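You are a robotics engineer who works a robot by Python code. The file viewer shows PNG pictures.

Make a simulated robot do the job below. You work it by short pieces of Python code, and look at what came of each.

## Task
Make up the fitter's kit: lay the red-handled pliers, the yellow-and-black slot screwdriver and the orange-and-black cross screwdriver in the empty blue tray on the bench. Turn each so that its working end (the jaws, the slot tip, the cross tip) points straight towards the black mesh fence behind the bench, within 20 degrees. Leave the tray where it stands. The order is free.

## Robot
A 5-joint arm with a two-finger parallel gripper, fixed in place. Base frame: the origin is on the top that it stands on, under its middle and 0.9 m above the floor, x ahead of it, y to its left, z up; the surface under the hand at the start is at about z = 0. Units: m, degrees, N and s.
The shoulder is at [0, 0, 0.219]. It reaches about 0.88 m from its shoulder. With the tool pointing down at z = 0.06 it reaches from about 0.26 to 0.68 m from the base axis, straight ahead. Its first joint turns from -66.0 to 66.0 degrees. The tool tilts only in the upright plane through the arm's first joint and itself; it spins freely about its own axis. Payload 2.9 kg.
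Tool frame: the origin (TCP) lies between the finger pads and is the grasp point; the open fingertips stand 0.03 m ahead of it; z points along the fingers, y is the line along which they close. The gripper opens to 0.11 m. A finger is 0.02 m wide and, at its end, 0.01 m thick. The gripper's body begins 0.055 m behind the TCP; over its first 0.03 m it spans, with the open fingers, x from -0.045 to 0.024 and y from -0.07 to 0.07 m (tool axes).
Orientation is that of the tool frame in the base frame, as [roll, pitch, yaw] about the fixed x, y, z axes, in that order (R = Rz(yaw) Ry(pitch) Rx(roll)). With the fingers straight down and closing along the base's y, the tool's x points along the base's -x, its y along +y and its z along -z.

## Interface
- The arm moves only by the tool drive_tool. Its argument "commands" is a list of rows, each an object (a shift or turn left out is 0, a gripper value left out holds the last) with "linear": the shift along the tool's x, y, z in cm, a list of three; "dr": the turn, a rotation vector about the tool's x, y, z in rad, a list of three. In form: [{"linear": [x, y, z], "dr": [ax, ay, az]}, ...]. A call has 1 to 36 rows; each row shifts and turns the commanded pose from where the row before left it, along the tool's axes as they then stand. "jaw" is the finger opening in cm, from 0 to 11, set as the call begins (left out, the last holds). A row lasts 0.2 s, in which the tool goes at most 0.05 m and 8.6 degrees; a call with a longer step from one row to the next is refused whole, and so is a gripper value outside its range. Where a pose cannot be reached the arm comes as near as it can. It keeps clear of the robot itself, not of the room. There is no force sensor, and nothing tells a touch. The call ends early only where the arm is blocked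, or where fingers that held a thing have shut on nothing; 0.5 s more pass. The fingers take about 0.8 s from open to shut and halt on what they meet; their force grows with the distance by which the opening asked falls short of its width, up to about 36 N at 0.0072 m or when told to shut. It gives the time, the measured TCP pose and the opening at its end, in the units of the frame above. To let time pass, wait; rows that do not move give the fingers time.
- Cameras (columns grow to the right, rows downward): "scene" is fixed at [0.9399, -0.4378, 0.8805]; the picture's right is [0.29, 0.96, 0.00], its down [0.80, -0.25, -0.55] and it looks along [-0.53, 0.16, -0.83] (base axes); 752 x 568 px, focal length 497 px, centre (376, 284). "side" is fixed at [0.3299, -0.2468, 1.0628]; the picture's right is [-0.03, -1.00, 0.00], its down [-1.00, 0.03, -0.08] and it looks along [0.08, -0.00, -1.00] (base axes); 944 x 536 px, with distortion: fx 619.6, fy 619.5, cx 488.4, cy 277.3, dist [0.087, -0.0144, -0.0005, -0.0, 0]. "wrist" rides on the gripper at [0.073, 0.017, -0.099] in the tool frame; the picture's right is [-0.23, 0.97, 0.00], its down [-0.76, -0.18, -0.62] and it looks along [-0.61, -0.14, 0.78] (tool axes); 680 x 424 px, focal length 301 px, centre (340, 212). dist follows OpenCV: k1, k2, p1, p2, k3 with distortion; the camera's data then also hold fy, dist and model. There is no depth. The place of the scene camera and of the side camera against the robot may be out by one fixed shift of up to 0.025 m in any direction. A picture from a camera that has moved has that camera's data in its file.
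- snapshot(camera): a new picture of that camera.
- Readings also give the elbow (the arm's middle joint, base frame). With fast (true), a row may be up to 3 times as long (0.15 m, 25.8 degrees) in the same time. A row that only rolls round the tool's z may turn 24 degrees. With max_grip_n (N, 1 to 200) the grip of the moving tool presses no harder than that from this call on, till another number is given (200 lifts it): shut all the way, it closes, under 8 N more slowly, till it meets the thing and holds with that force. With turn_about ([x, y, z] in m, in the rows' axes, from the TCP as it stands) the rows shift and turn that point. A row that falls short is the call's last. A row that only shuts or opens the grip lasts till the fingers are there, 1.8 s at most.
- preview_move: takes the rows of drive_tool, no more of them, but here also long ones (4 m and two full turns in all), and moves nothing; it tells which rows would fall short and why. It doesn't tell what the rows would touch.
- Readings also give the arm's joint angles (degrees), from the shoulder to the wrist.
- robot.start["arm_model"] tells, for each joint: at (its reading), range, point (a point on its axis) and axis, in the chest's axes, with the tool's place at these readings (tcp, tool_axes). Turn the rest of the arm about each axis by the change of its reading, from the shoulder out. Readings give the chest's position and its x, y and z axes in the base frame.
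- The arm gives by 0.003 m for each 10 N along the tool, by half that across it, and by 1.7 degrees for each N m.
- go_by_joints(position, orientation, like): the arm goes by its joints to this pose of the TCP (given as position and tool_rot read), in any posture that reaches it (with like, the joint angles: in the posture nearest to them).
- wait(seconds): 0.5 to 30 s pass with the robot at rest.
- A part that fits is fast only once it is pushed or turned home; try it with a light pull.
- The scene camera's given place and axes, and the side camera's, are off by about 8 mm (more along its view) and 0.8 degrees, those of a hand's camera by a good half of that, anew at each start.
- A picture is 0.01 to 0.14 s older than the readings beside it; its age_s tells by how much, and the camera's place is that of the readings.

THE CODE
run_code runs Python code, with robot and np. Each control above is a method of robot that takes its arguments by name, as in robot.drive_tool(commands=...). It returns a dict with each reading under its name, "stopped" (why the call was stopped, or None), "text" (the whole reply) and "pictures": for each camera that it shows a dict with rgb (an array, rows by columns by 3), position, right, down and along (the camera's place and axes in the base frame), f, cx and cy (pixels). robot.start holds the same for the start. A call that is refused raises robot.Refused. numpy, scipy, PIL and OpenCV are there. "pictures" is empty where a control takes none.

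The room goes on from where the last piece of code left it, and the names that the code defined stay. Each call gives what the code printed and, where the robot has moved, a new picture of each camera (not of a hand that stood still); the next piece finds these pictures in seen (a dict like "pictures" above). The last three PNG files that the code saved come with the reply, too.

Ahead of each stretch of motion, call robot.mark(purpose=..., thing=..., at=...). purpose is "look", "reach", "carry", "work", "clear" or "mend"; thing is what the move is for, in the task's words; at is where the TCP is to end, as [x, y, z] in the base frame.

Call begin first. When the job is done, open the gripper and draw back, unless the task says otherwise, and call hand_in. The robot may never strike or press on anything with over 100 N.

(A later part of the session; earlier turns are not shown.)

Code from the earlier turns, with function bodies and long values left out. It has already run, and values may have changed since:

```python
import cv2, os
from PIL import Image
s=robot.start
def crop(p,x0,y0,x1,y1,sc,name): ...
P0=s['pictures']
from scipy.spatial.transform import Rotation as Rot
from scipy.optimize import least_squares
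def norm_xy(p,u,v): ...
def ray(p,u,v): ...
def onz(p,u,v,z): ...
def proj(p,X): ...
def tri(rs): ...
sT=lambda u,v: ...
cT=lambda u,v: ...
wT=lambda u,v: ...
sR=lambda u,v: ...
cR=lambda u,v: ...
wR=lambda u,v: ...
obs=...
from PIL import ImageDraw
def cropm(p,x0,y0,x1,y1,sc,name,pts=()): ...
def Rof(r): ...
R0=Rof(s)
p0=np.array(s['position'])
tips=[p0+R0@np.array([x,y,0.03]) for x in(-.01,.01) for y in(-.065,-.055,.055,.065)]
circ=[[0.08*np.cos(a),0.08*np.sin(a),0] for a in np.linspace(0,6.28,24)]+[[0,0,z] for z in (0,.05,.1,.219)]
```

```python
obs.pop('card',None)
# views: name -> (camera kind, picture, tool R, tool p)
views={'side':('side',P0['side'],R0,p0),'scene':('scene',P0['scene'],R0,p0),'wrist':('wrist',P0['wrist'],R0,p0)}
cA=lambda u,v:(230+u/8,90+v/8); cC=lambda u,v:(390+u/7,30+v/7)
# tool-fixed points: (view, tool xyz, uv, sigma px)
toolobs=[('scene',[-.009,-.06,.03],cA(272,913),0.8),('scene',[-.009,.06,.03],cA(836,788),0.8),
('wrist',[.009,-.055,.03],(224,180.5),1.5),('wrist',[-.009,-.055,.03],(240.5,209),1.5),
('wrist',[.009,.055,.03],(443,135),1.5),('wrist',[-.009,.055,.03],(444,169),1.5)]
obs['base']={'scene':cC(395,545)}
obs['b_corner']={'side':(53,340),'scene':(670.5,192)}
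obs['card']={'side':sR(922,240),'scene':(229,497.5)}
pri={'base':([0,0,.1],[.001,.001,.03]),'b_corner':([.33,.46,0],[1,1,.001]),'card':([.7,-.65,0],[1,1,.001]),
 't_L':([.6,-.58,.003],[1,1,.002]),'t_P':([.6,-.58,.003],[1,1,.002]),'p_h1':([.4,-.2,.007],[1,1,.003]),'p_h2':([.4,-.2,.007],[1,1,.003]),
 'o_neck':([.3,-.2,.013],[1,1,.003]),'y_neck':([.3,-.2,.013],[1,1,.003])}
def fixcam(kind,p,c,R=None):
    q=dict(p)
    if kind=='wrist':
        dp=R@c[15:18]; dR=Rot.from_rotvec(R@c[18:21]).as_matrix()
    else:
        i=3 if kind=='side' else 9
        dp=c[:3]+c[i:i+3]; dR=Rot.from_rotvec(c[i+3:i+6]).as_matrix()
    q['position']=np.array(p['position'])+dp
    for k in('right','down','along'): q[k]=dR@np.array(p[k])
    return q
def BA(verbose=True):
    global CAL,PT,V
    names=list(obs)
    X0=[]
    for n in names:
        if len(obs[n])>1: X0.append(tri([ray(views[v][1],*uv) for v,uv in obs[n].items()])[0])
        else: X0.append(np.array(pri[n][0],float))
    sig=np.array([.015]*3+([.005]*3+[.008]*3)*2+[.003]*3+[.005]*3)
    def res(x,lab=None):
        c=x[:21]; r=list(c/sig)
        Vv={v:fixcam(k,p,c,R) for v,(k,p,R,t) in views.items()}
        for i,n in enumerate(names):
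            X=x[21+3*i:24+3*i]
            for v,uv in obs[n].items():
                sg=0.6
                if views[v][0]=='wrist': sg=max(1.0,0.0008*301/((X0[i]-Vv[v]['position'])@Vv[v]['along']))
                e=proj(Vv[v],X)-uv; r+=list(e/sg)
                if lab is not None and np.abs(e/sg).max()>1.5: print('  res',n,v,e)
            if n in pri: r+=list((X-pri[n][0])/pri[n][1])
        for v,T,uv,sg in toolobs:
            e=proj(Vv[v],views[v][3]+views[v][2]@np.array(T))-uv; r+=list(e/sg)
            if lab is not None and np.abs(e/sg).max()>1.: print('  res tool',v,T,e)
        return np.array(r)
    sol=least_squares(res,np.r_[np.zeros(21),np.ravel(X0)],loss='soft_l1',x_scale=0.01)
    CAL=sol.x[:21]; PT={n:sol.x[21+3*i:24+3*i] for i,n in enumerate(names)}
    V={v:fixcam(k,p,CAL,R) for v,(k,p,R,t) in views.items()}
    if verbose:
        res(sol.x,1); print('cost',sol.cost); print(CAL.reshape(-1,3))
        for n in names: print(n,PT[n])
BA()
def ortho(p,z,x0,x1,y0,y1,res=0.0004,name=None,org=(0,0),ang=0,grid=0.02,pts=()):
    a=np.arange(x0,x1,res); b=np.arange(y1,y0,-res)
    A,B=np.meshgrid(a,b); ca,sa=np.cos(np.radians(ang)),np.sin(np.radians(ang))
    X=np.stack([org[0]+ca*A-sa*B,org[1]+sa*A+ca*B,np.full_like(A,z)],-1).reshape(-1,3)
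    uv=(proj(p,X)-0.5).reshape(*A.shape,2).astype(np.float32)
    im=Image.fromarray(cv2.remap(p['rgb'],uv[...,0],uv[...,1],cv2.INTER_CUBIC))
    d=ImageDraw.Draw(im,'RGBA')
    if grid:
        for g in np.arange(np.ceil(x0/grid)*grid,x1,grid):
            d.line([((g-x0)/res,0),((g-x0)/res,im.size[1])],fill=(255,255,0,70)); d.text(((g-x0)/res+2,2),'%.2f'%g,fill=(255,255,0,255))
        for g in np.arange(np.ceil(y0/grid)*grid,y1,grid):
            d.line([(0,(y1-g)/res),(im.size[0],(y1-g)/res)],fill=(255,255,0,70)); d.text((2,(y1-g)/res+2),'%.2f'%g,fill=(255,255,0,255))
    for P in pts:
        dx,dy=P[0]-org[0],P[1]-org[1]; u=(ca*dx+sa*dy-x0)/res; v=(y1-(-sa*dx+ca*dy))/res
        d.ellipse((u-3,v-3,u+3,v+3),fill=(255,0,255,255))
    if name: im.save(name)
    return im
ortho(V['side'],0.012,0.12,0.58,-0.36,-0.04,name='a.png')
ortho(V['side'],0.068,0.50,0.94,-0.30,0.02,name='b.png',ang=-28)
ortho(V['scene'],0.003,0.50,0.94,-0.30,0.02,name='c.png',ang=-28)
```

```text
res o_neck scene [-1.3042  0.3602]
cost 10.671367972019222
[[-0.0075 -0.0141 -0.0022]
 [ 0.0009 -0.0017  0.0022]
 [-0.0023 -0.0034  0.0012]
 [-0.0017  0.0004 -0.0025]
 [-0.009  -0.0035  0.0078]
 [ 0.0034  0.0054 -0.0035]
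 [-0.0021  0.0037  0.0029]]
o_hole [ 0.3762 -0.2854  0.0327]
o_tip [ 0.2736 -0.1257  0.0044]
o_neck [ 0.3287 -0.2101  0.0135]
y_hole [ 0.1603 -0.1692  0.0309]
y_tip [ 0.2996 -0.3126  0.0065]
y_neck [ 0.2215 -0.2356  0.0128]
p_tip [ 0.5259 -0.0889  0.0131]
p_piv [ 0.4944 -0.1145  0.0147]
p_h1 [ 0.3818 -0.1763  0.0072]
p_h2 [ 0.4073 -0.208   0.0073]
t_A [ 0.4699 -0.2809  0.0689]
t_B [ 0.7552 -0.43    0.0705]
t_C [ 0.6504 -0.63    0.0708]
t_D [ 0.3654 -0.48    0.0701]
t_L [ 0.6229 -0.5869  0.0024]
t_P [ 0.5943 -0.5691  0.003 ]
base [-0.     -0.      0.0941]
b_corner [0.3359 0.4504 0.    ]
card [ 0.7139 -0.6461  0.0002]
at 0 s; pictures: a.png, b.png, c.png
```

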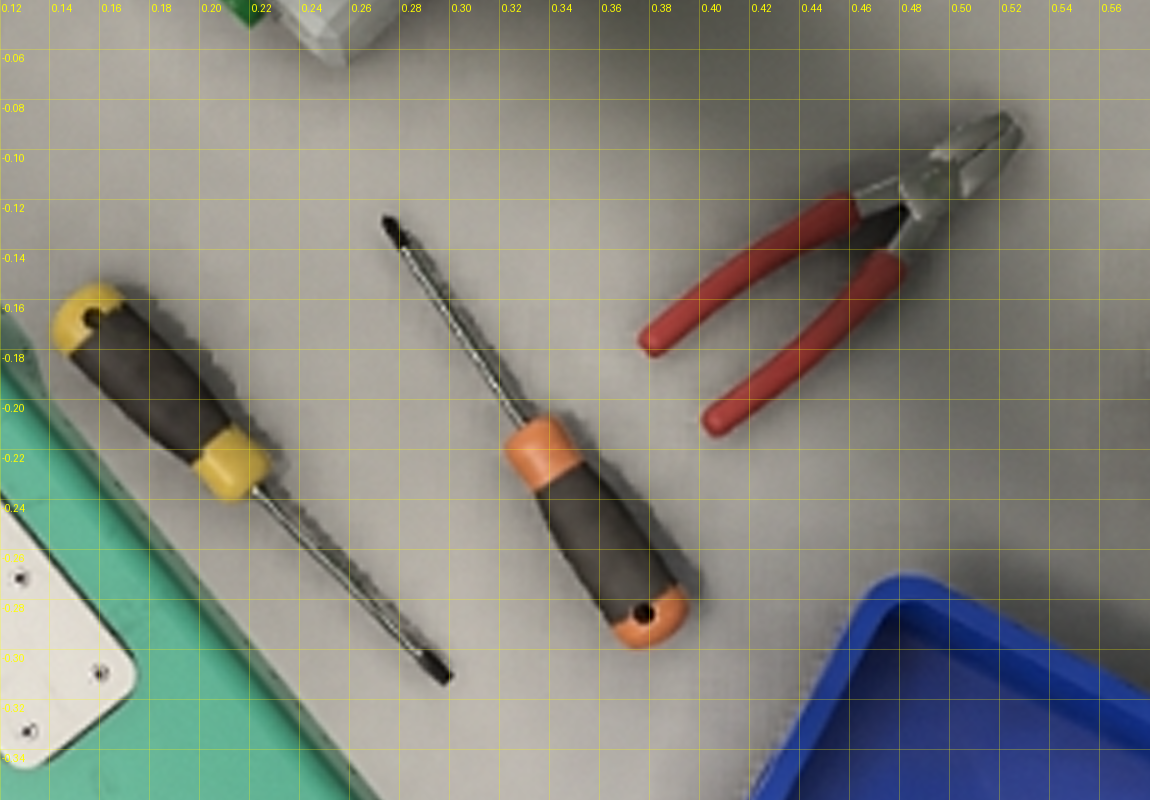

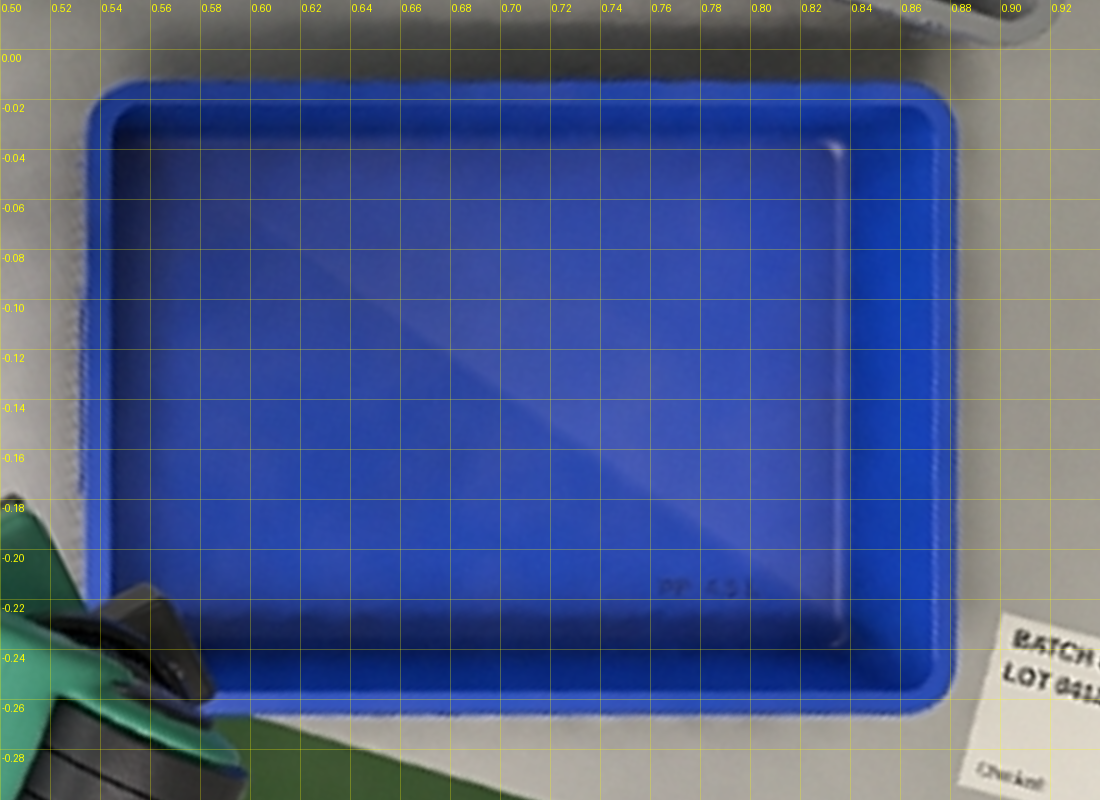

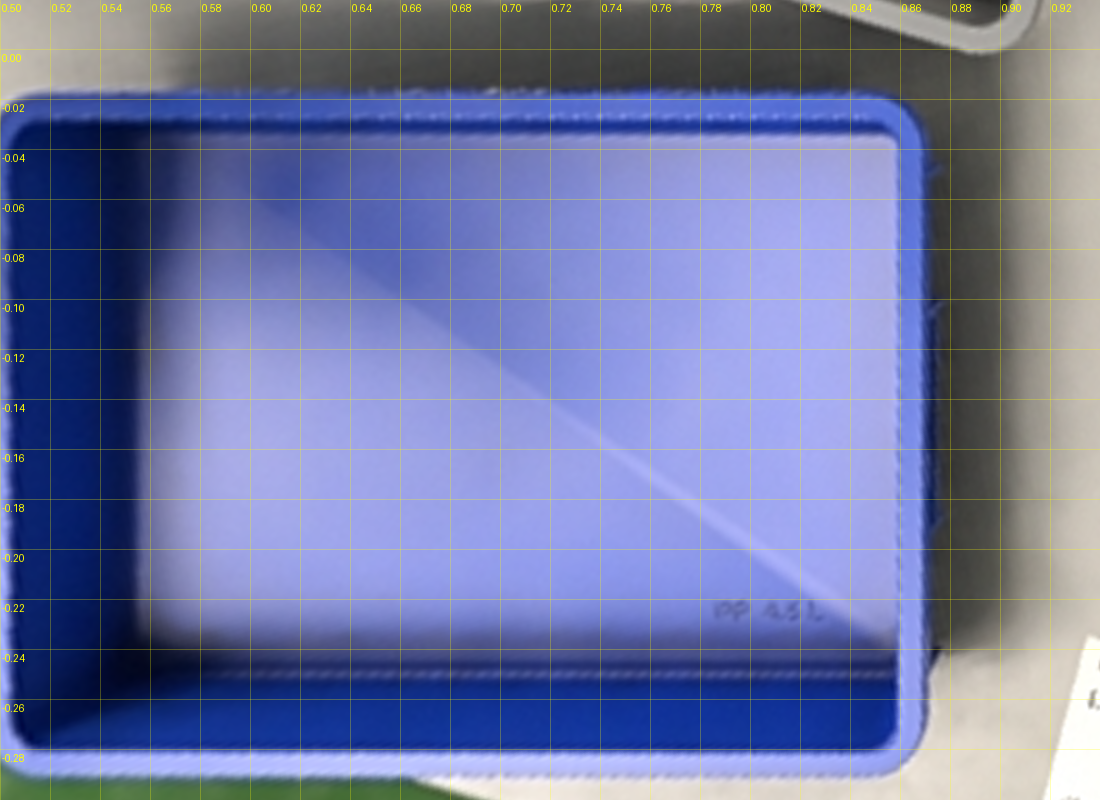

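```python
ortho(V['side'],0.0,-0.3,0.9,0.3,1.1,res=0.0012,name='a.png',ang=-45,grid=0.1)
def Rz(a): return Rot.from_euler('z',a,degrees=True).as_matrix()
def Ry(a): return Rot.from_euler('y',a,degrees=True).as_matrix()
RX=np.diag([1.,-1,-1])
def Rpose(p,psi,tilt):
    az=np.degrees(np.arctan2(p[1],p[0]))
    return Rz(az)@Ry(-tilt)@Rz(psi-az)@RX
def T2B(a,b,z=0): return Rz(-28)@np.array([a,b,z])
def B2T(P): return Rz(28)@np.array(P)
def dirv(a): return np.array([np.cos(np.radians(a)),np.sin(np.radians(a)),0])
def rows_from(p,R,Q):
    rows=[]
    for q in Q:
        R2=Rpose(q[:3],q[3],q[4])
        rows.append({'linear':[float(x) for x in R.T@(q[:3]-p)*100],'dr':[float(x) for x in Rot.from_matrix(R.T@R2).as_rotvec()]})
        p,R=q[:3],R2
    return rows
def path(W,v=0.04,w=7.5,blend=0.04,vend=None):
    # polyline in (x,y,z,psi,tilt) with rounded corners, eased in time
    W=[np.array(q,float) for q in W]; D=[W[0]]
    for i in range(1,len(W)-1):
        a,b,c=W[i-1],W[i],W[i+1]
        fa=min(0.5,blend/np.linalg.norm((a-b)[:3])); fc=min(0.5,blend/np.linalg.norm((c-b)[:3]))
        A=b+(a-b)*fa; C=b+(c-b)*fc
        D+=list(np.linspace(D[-1],A,40)[1:])
        D+=[(1-t)**2*A+2*t*(1-t)*b+t*t*C for t in np.linspace(0,1,30)[1:]]
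    D+=list(np.linspace(D[-1],W[-1],40)[1:]); D=np.array(D)
    d=np.diff(D,axis=0); c=np.maximum(np.linalg.norm(d[:,:3],axis=1)/v,np.linalg.norm(d[:,3:],axis=1)/w)+1e-9
    S=np.r_[0,np.cumsum(c)]
    n=2
    while True:
        i=np.arange(n); sp=np.minimum(1,np.minimum((i+1)/2.5,(n-i)/3.5))
        if sp.sum()>=S[-1]: break
        n+=1
    ss=np.cumsum(sp)/sp.sum()*S[-1]
    return np.stack([np.interp(ss,S,D[:,k]) for k in range(5)],1)
last=s; cur=np.array([*p0,179.9,0])
def go(W,jaw=None,preview=False,grip=None,**kw):
    global last,cur
    p=np.array(last['position']); R=Rof(last)
    Q=path([np.r_[p,cur[3:]]]+list(W),**kw); rows=rows_from(p,R,Q)
    if preview:
        print(len(rows),'rows;',robot.preview_move(commands=rows)['text']); return Q
    a={'commands':rows}
    if jaw is not None: a['jaw']=jaw
    if grip is not None: a['max_grip_n']=grip
    last=robot.drive_tool(**a); cur=Q[-1]
    print(len(rows),'rows; aim',cur); print(last['text'])
def prev_pose(*qs):
    rows=rows_from(np.array(last['position']),Rof(last),[np.array(q,float) for q in qs])
    print(np.array(qs[-1]),'r=%.3f'%np.hypot(*qs[-1][:2]),robot.preview_move(commands=rows)['text'])
prev_pose([0.187,-0.2,0.14,135,0],[0.187,-0.2,0.036,135,0])
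prev_pose([0.357,-0.252,0.14,303,0],[0.357,-0.252,0.036,303,0])
for r,t in [(0.64,0),(0.67,0),(0.68,0),(0.70,8),(0.70,10),(0.75,21),(0.75,24)]:
    prev_pose([*(r*dirv(-44))[:2],0.14,225,t]); prev_pose([*(r*dirv(-44))[:2],0.04,225,t])
```

```text
[  0.187  -0.2     0.036 135.      0.   ] r=0.274 every row is in reach
[  0.357  -0.252   0.036 303.      0.   ] r=0.437 every row is in reach
[  0.4604  -0.4446   0.14   225.       0.    ] r=0.640 every row is in reach
[  0.4604  -0.4446   0.04   225.       0.    ] r=0.640 every row is in reach
[  0.482   -0.4654   0.14   225.       0.    ] r=0.670 every row is in reach
[  0.482   -0.4654   0.04   225.       0.    ] r=0.670 every row is in reach
[  0.4892  -0.4724   0.14   225.       0.    ] r=0.680 would fall short: row 1 (row 1: the arm is stretched; short by 0.01 m and 2.0 degrees; no clear posture reaches the last pose from here; it does with the tool turned by [-21.0, -21.0, 0.0] degrees about the base axes)
[  0.4892  -0.4724   0.04   225.       0.    ] r=0.680 every row is in reach
[  0.5035  -0.4863   0.14   225.       8.    ] r=0.700 every row is in reach
[  0.5035  -0.4863   0.04   225.       8.    ] r=0.700 every row is in reach
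[  0.5035  -0.4863   0.14   225.      10.    ] r=0.700 every row is in reach
[  0.5035  -0.4863   0.04   225.      10.    ] r=0.700 every row is in reach
[  0.5395  -0.521    0.14   225.      21.    ] r=0.750 every row is in reach
[  0.5395  -0.521    0.04   225.      21.    ] r=0.750 every row is in reach
[  0.5395  -0.521    0.14   225.      24.    ] r=0.750 every row is in reach
[  0.5395  -0.521    0.04   225.      24.    ] r=0.750 every row is in reach
at 0 s; pictures: scene, wrist, side, a.png
```

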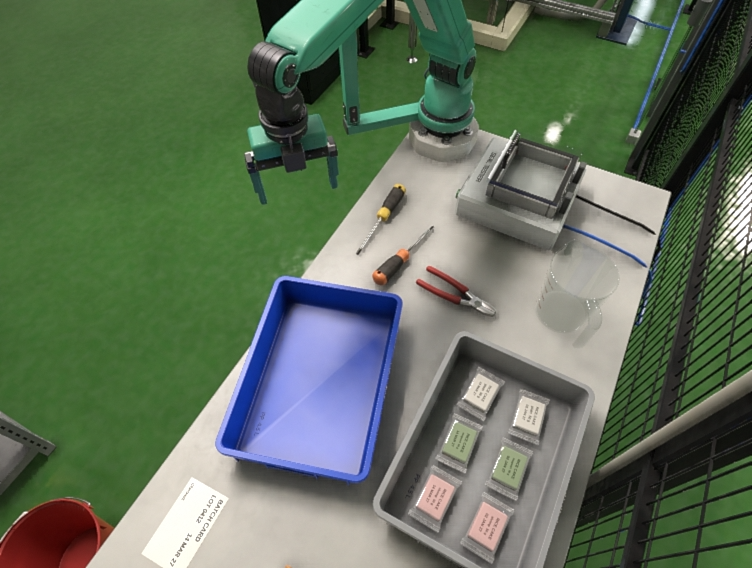

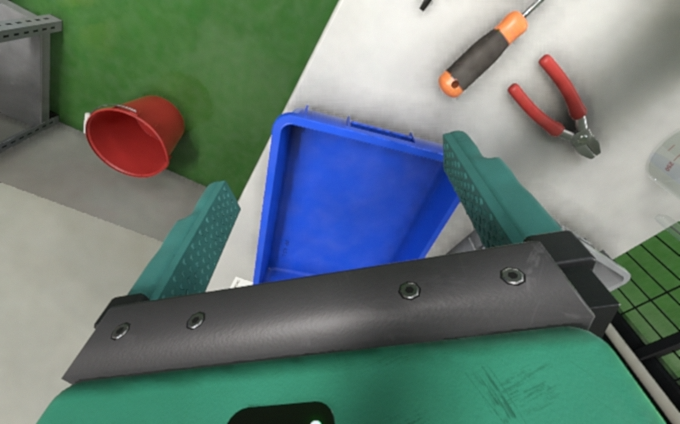

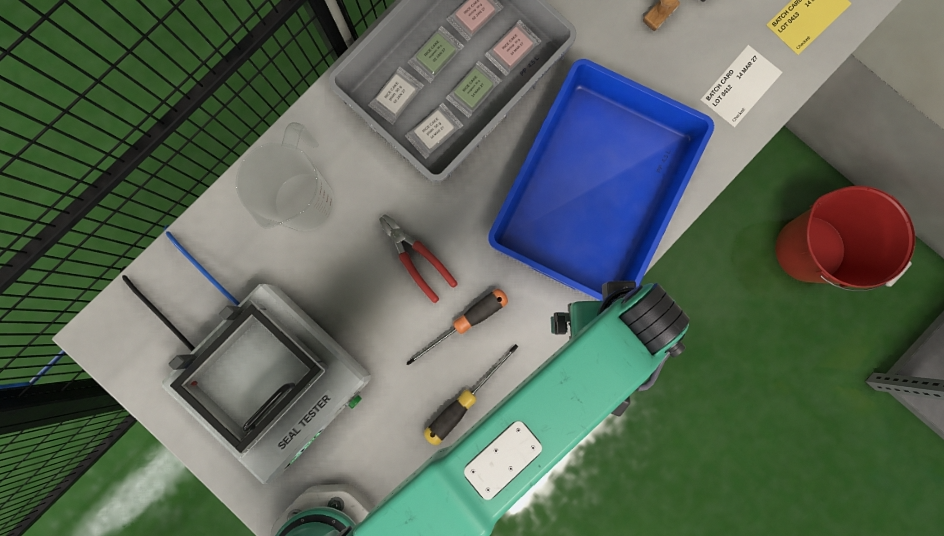

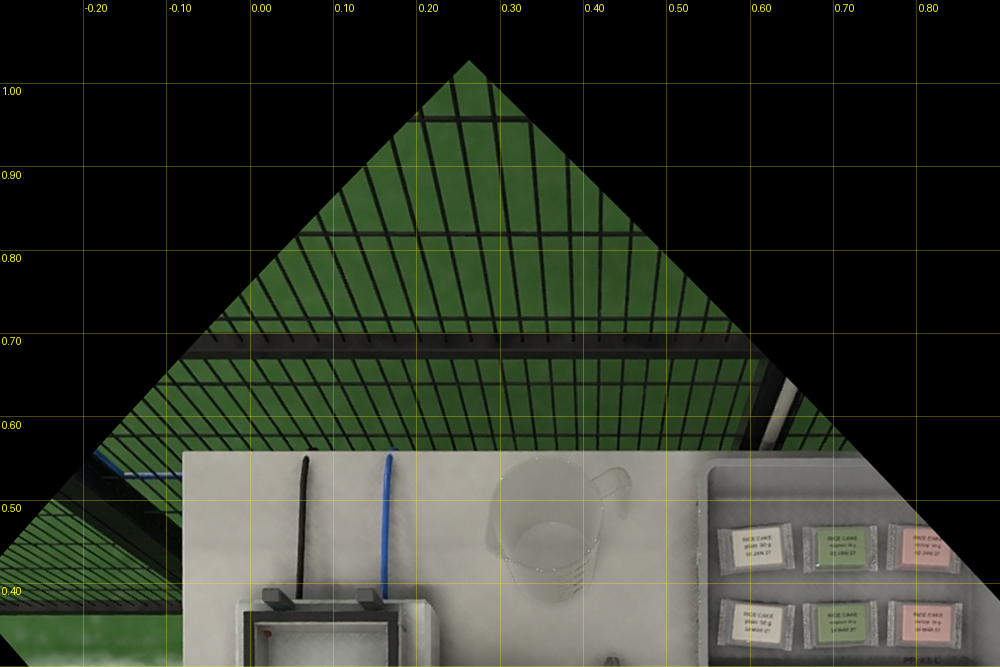

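```python
def stack(ims,name):
    W=max(i.size[0] for i in ims);H=sum(i.size[1] for i in ims)
    o=Image.new('RGB',(W,H));y=0
    for i in ims:o.paste(i,(0,y));y+=i.size[1]
    o.save(name)
stack([ortho(V[v],0.008,-0.19,0.02,-0.04,0.04,res=0.0002,org=PT['p_tip'][:2],ang=38.2,grid=0.01) for v in('side','scene','wrist')],'a.png')
stack([ortho(V[v],0.016,-0.12,0.12,-0.03,0.03,res=0.0002,org=PT[n][:2],ang=a,grid=0.01) for n,a in(('o_neck',123.2),('y_neck',-45)) for v in('side','scene')],'b.png')
```

```text
at 0 s; pictures: a.png, b.png
```

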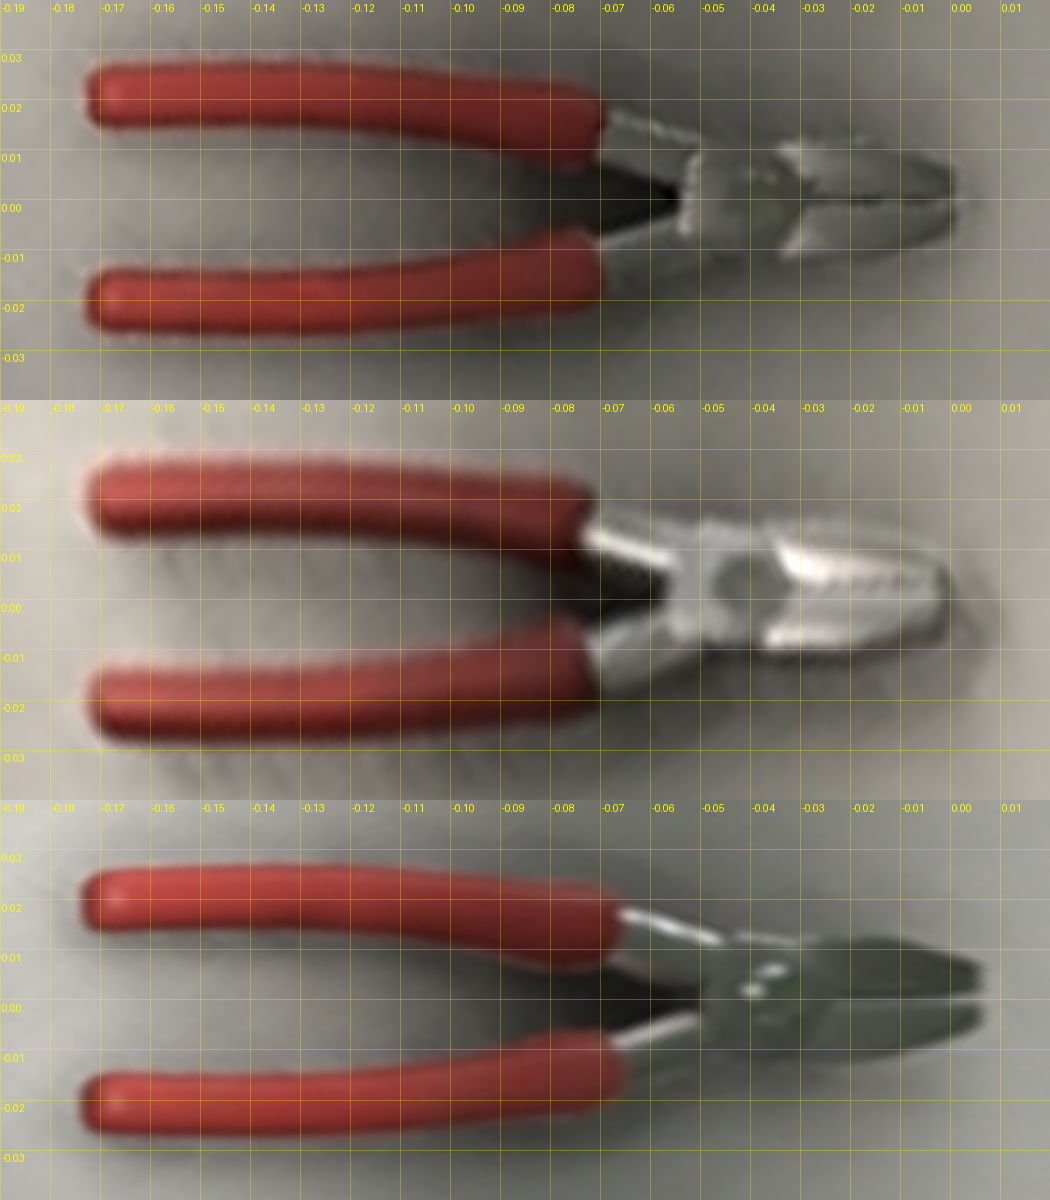

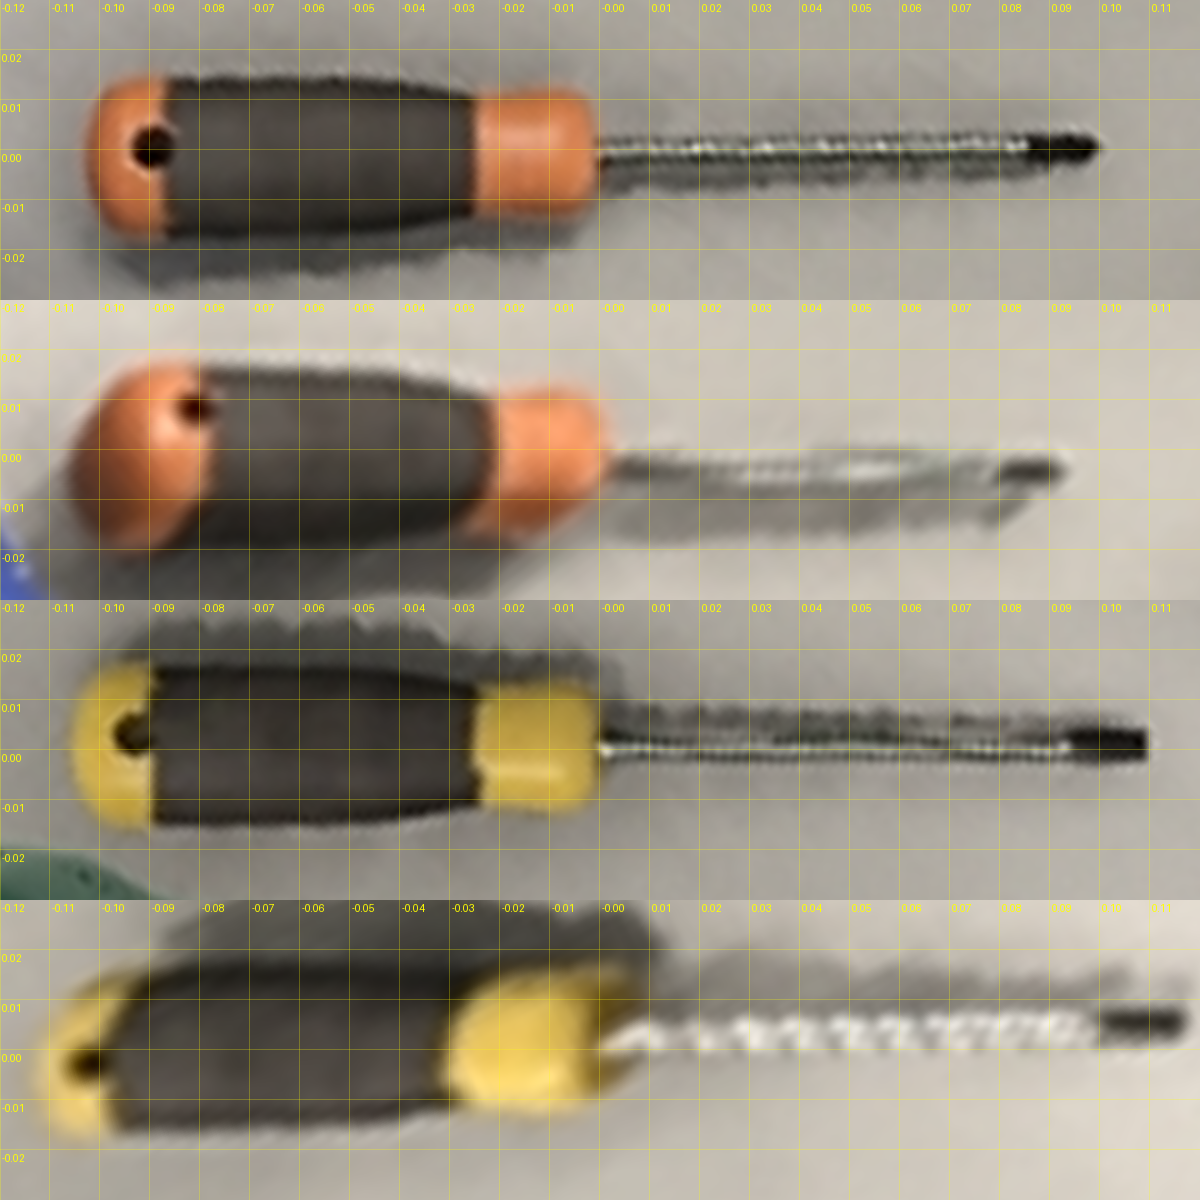

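```python
gp=PT['p_tip']-0.083*dirv(38.2)
robot.mark(purpose='reach',thing='red-handled pliers',at=[float(gp[0]),float(gp[1]),0.032])
go([[gp[0],gp[1],0.17,218.2,0],[gp[0],gp[1],0.085,218.2,0]],jaw=7.0,blend=0.07)
```

```text
13 rows; aim [  0.4607  -0.1402   0.085  218.2      0.    ]
clock: 3.1
position: [0.4615, -0.1426, 0.0856]
tool_rot: [179.9, -0.2, -141.7]
finger_gap: 0.0701
joint angles: [17.0, 32.7, 0.0, 98.8, 0.0, 48.6, -55.4]
elbow: [0.1988, -0.0617, 0.4895]
joints allow a turn about the tool's z of: [220.0, -110.0]
chest position: [0.0, 0.0006, 0.2184]
chest axes: [[1.0, 0.0, 0.0], [0.0, 1.0, 0.0], [0.0, 0.0, 1.0]]
at 3 s; pictures: scene, wrist, side
```

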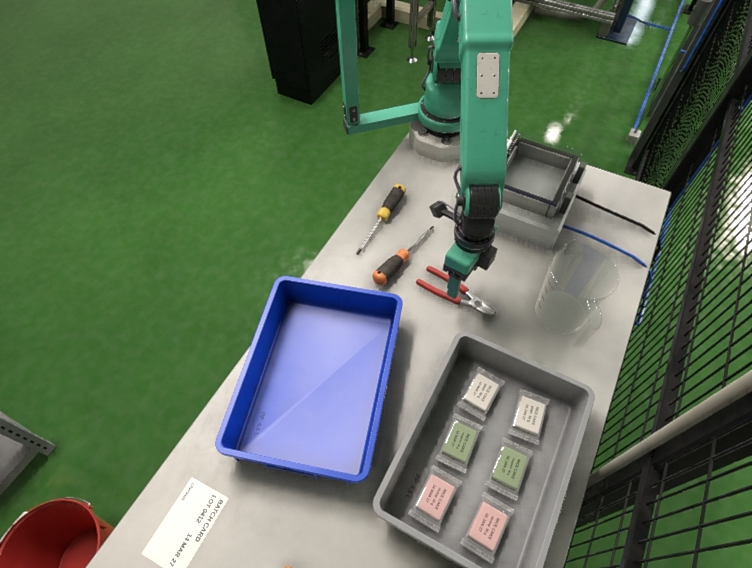

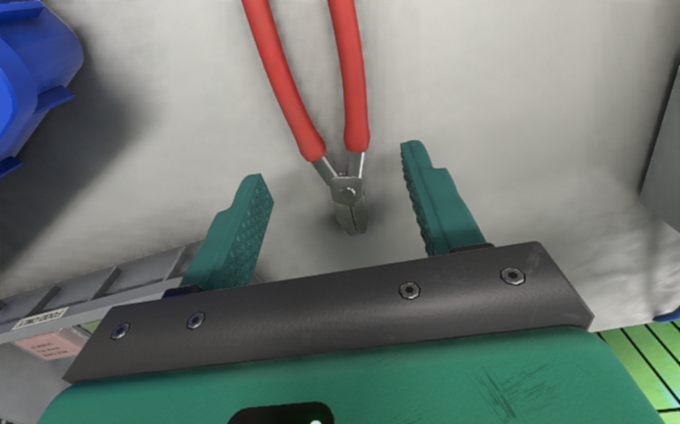

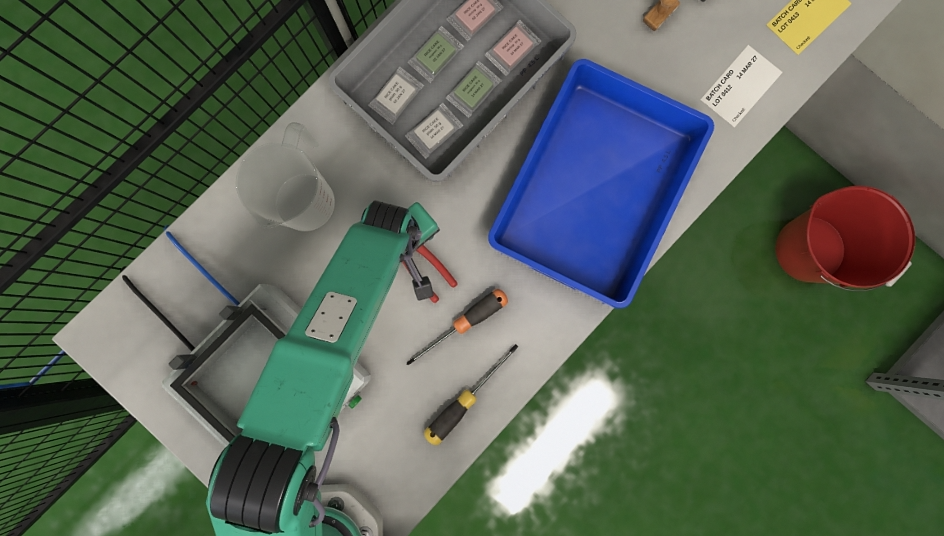

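```python
def addview(n):
    views['w'+n]=('wrist',seen['wrist'],Rof(last),np.array(last['position']))
    views['c'+n]=('scene',seen['scene'],Rof(last),np.array(last['position']))
    views['s'+n]=('side',seen['side'],Rof(last),np.array(last['position']))
    for k in 'wcs':
        kind,p,R,t=views[k+n]; V[k+n]=fixcam(kind,p,CAL,R)
addview('1')
sn=robot.snapshot(camera='wrist'); print(sn['text'])
print(Rof(last).T@(seen['wrist']['position']-last['position']), R0.T@(P0['wrist']['position']-p0))
ortho(V['w1'],0.008,-0.19,0.02,-0.06,0.06,res=0.0002,org=PT['p_tip'][:2],ang=38.2,grid=0.01,name='a.png',pts=[last['position']])
def tipsof(r):
    g=r['finger_gap']/2
    return [np.array(r['position'])+Rof(r)@np.array([x,y,0.03]) for x in(-.009,.009) for y in(-g-.01,-g,g,g+.01)]
cropm(V['w1'],220,100,460,260,5,'b.png',tipsof(last)+[PT['p_tip'],PT['p_piv']])
cropm(V['c1'],400,220,520,330,8,'c.png',tipsof(last))
```

```text
taken
[ 0.0741  0.0192 -0.0978] [ 0.0736  0.0161 -0.0979]
at 3 s; pictures: a.png, b.png, c.png
```

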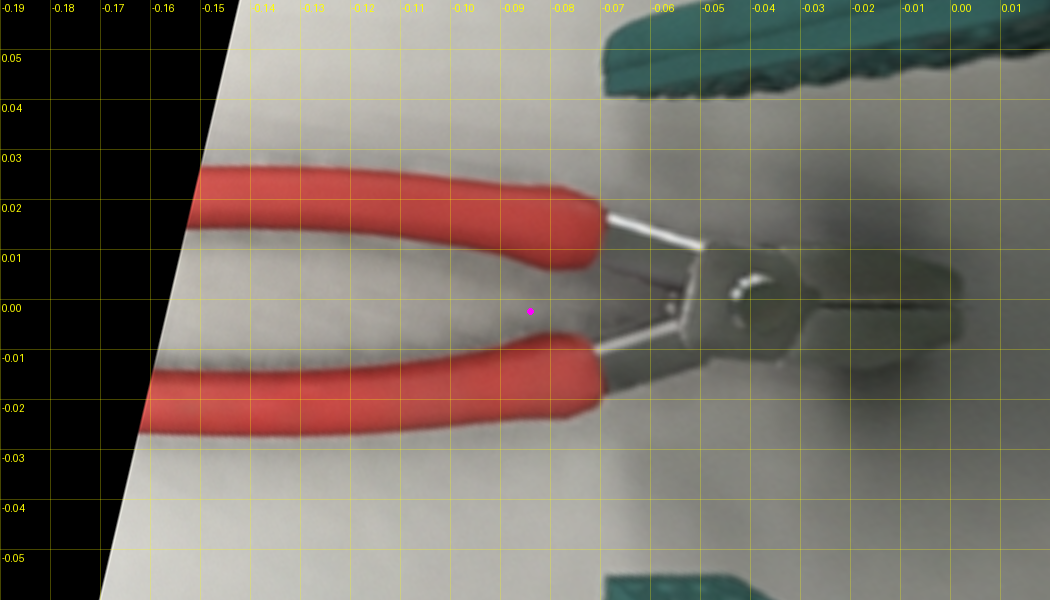

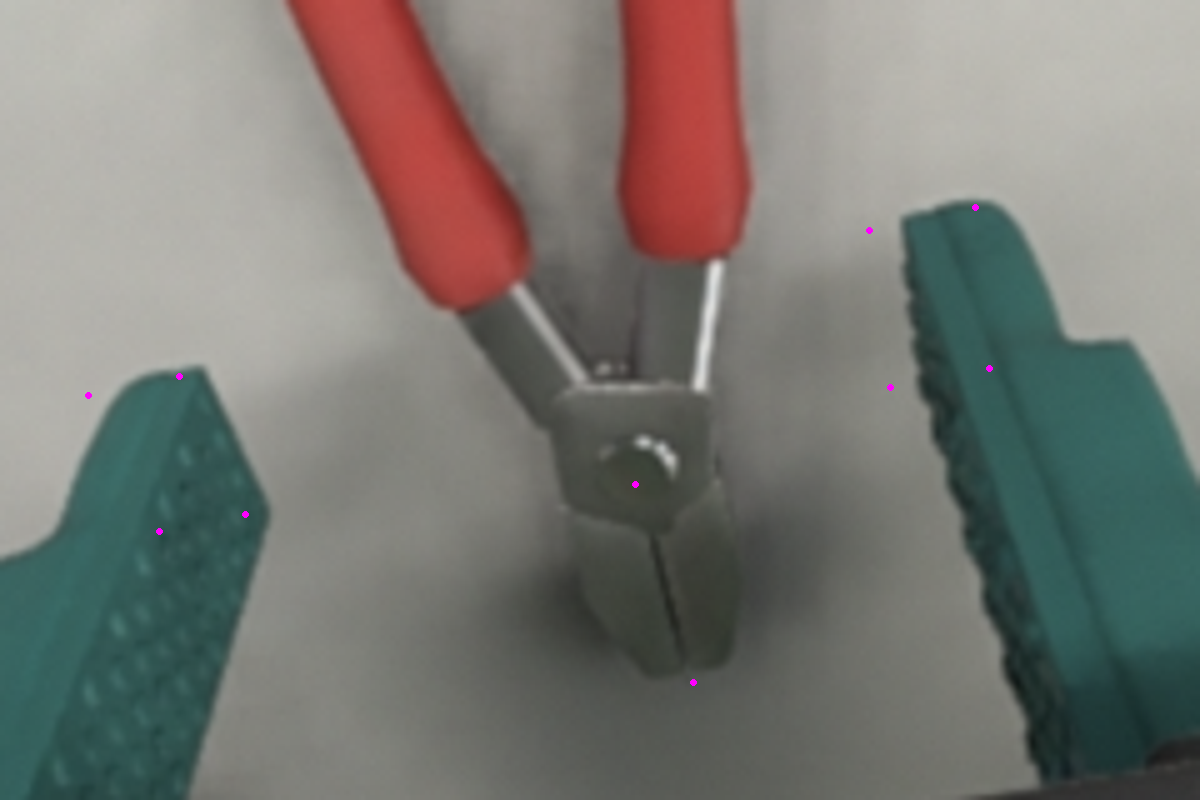

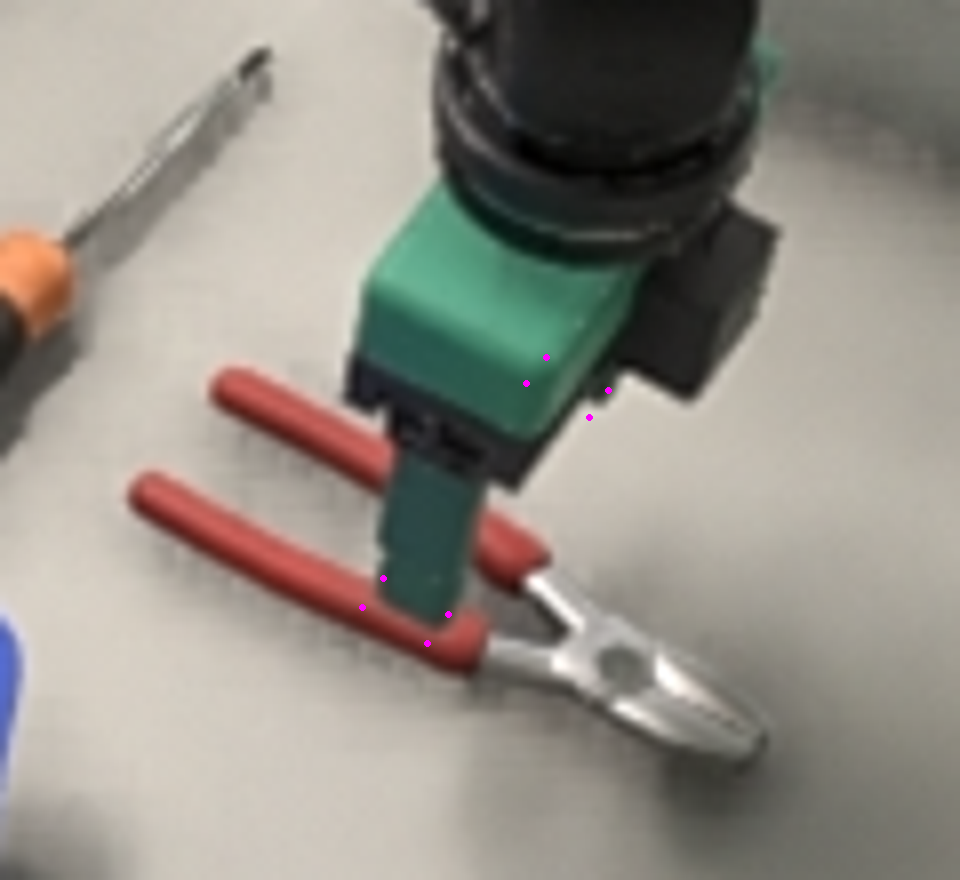

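```python
am=s['arm_model']
pt0=np.array(am['tcp'])+[0,0,0.219]; Rt0=Rot.from_matrix(np.array(am['tool_axes']).T).as_matrix()
def camR(p): return Rot.from_matrix(np.array([p['right'],p['down'],p['along']]).T).as_matrix()
Rtc=Rt0.T@camR(P0['wrist']); ttc=Rt0.T@(P0['wrist']['position']-pt0)
def pose_cam(p):
    R=camR(p)@Rtc.T; return np.array(p['position'])-R@ttc,R
def fk(q):
    p=np.array(am['tcp']);R=Rt0.copy()
    for i in range(6,-1,-1):
        ax=np.array(am['axis'][i])
        if np.linalg.norm(ax)<.5: continue
        M=Rot.from_rotvec(ax/np.linalg.norm(ax)*np.radians(q[i]-am['at'][i])).as_matrix()
        p=M@(p-am['point'][i])+am['point'][i]; R=M@R
    return p+[0,0,.219],R
for p,R in (pose_cam(seen['wrist']),fk(last['joint angles'])): print(p,Rot.from_matrix(R).as_euler('xyz',degrees=True))
print(last['pictures'].keys())
def addview(n,src=None):
    src=src or seen
    t,R=pose_cam(src['wrist'])
    for k,c in (('w','wrist'),('c','scene'),('s','side')):
        views[k+n]=(c,src[c],R,t); V[k+n]=fixcam(c,src[c],CAL,R)
addview('1')
for v in('side','scene','wrist'): views[v]=(v,P0[v],Rt0,pt0)
w1=lambda u,v:(220+u/5,100+v/5)
obs['p_piv']['w1']=w1(636,474); obs['p_tip']['w1']=w1(688,672)
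obs['t_D']['s1']=(623,298)
toolobs+=[('w1',[.009,-.035,.03],w1(203,366),1.5),('w1',[-.009,-.035,.03],w1(271,514),1.5),('w1',[.009,.035,.03],w1(901,217),1.5)]
cropm(V['s1'],560,240,670,320,8,'a.png',[PT['t_D']])
del obs['t_D']['s1']
BA()
```

```text
[ 0.4602 -0.1408  0.0859] [ 179.9545   -0.058  -141.6644]
[ 0.4607 -0.1408  0.0849] [ 179.9156   -0.0571 -141.6028]
dict_keys([])
  res o_neck scene [-1.3188  0.3517]
cost 11.579909919614789
[[-0.0077 -0.015  -0.0038]
 [ 0.0009 -0.0015  0.0022]
 [-0.0026 -0.0034  0.0002]
 [-0.0018  0.0002 -0.0027]
 [-0.0094 -0.0024  0.0066]
 [ 0.0024  0.0049 -0.0037]
 [-0.001   0.0064  0.003 ]]
o_hole [ 0.3761 -0.2864  0.0327]
o_tip [ 0.2736 -0.1268  0.0044]
o_neck [ 0.3286 -0.2111  0.0135]
y_hole [ 0.1606 -0.1701  0.031 ]
y_tip [ 0.2995 -0.3136  0.0065]
y_neck [ 0.2216 -0.2365  0.0128]
p_tip [ 0.5256 -0.0904  0.0124]
p_piv [ 0.4941 -0.1154  0.0139]
p_h1 [ 0.3816 -0.1774  0.007 ]
p_h2 [ 0.4071 -0.2091  0.0072]
t_A [ 0.4696 -0.282   0.0686]
t_B [ 0.7543 -0.4313  0.0701]
t_C [ 0.6495 -0.6309  0.0706]
t_D [ 0.3653 -0.4807  0.0705]
t_L [ 0.6221 -0.5877  0.0024]
t_P [ 0.5935 -0.5699  0.003 ]
base [-0.0001 -0.0002  0.0935]
b_corner [ 0.3365  0.4482 -0.    ]
card [ 0.7128 -0.6469  0.0002]
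at 3 s; pictures: a.png
```

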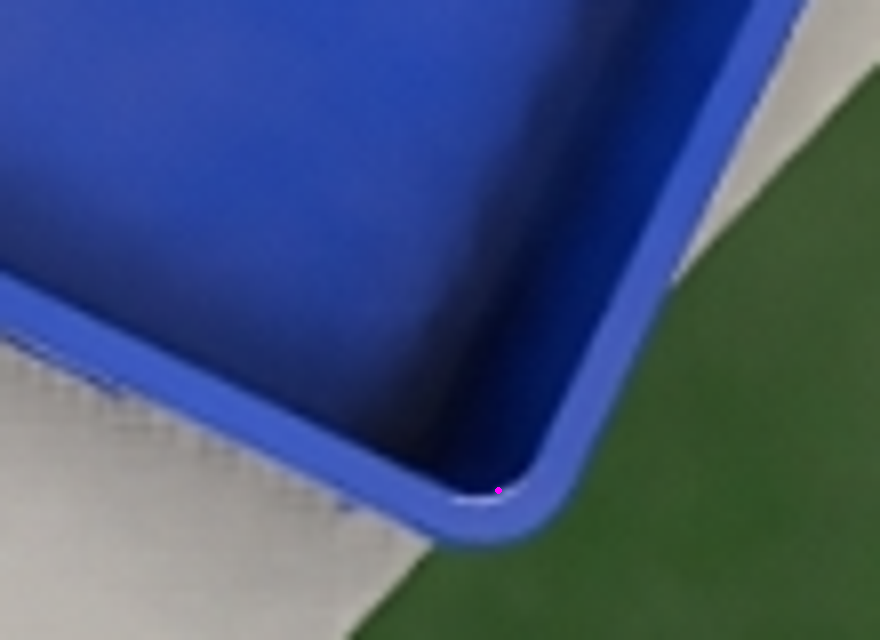

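```python
def go(W,jaw=None,preview=False,grip=None,**kw):
    global last,cur
    p,R=fk(last['joint angles'])
    Q=path([np.r_[p,cur[3:]]]+list(W),**kw); rows=rows_from(p,R,Q)
    if preview:
        print(len(rows),'rows;',robot.preview_move(commands=rows)['text']); return Q
    a={'commands':rows}
    if jaw is not None: a['jaw']=jaw
    if grip is not None: a['max_grip_n']=grip
    last=robot.drive_tool(**a); cur=Q[-1]
    print(len(rows),'rows; aim',cur,'fk',fk(last['joint angles'])[0],'read',last['position'],last['tool_rot'],'gap',last['finger_gap'],'stopped',last['stopped'],last['joint angles'])
def grip(j,**kw):
    global last
    last=robot.drive_tool(commands=[{'linear':[0,0,0],'dr':[0,0,0]}],jaw=j,**kw)
    print('fk',fk(last['joint angles'])[0],'read',last['position'],'gap',last['finger_gap'],'stopped',last['stopped'])
gp=PT['p_tip']-0.083*dirv(38.1)
go([[gp[0],gp[1],0.0323,218.1,0]],v=0.025)
if last['stopped'] is None: grip(0)
```

```text
5 rows; aim [  0.4603  -0.1416   0.0323 218.1      0.    ] fk [ 0.4604 -0.1408  0.0323] read [0.46, -0.1396, 0.0318] [179.9, 0.0, -142.1] gap 0.0701 stopped None [17.0, 38.3, 0.0, 100.0, 0.0, 41.7, -54.9]
fk [ 0.4604 -0.1408  0.0323] read [0.46, -0.1397, 0.0317] gap 0.0482 stopped None
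at 6 s; pictures: scene, wrist, side
```

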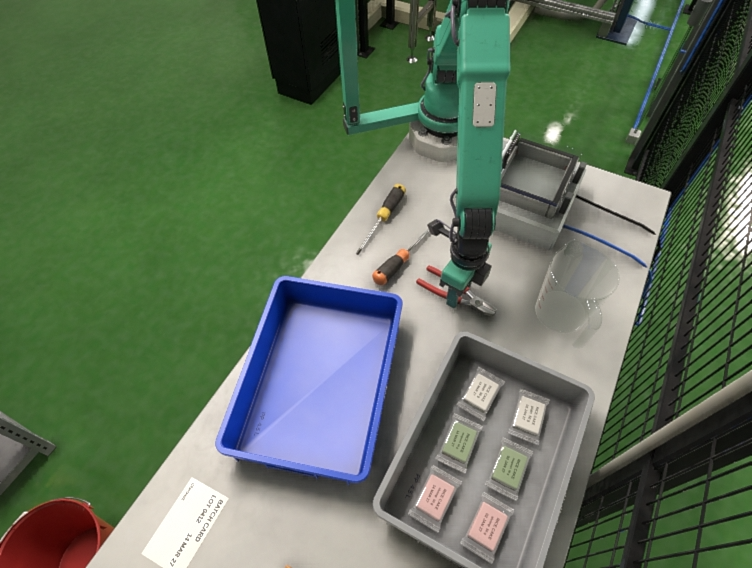

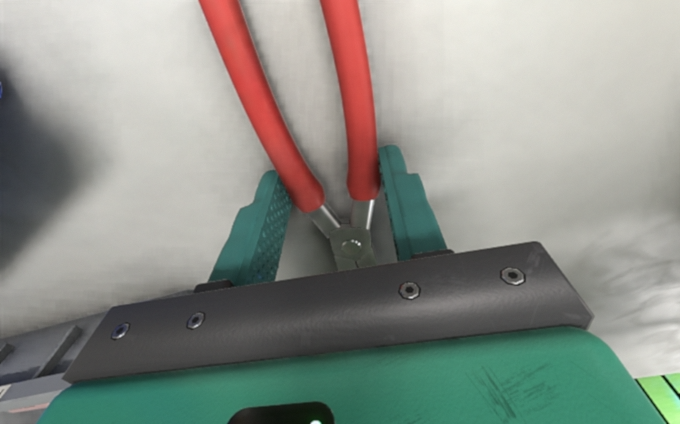

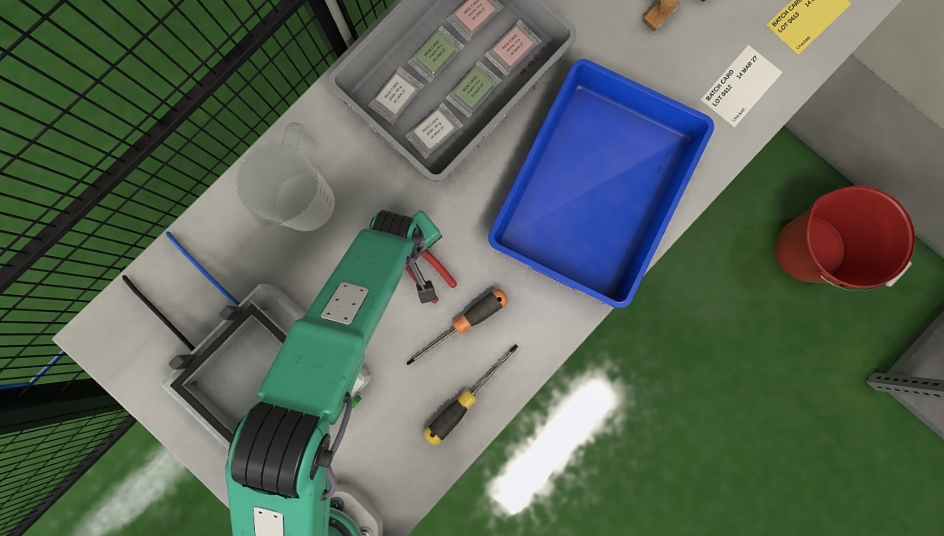

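```python
addview('2')
pp=T2B(0.612,-0.127)
robot.mark(purpose='carry',thing='red-handled pliers',at=[float(pp[0]),float(pp[1]),0.036])
go([[gp[0],gp[1],0.155,218.1,0],[pp[0],pp[1],0.155,225,0],[pp[0],pp[1],0.105,225,0]],v=0.035,blend=0.05)
addview('3')
ortho(V['w3'],0.07,0.50,0.80,-0.30,0.02,name='a.png',ang=-28)
```

```text
14 rows; aim [  0.4807  -0.3995   0.105  225.       0.    ] fk [ 0.4818 -0.4     0.1078] read [0.4813, -0.3997, 0.1072] [179.9, 0.0, -135.0] gap 0.0483 stopped None [39.7, 55.0, 0.0, 53.7, 0.0, 71.4, -84.6]
at 9 s; pictures: scene, wrist, side, a.png
```

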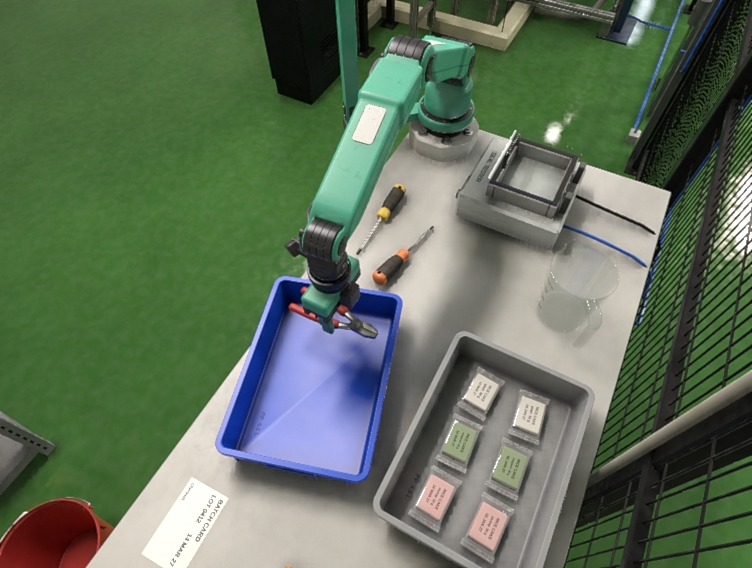

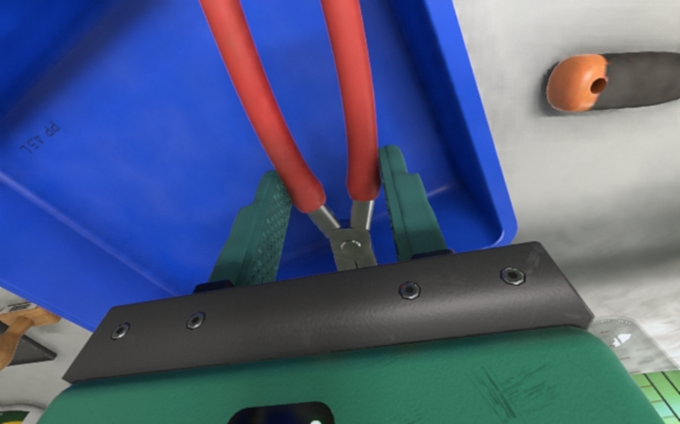

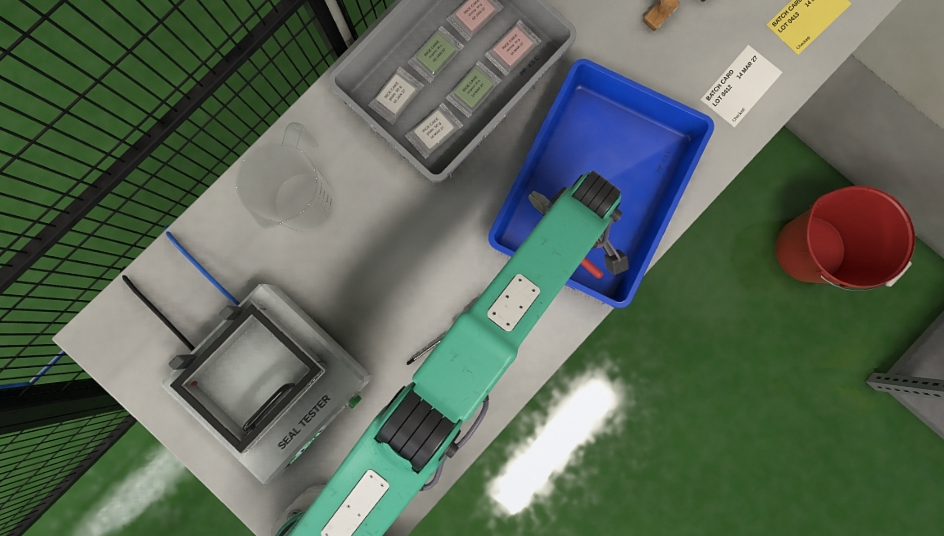

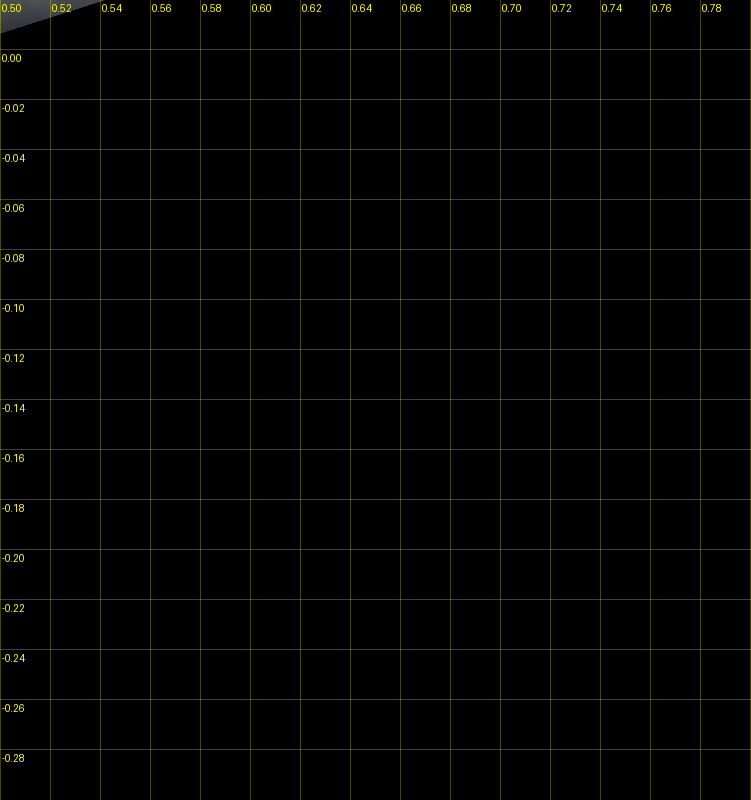

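```python
addview('3')
print(views['w2'][3],views['w3'][3])
cropm(V['w3'],0,100,120,200,9,'b.png',[PT['t_L'],PT['t_P']])
cropm(V['w3'],420,30,680,270,4,'c.png',[PT['t_A'],PT['o_hole']])
ortho(V['w3'],0.07,0.50,0.80,-0.30,0.02,name='a.png',ang=-28)
```

```text
[ 0.4603 -0.1408  0.0331] [ 0.481  -0.3997  0.1078]
at 9 s; pictures: b.png, c.png, a.png
```

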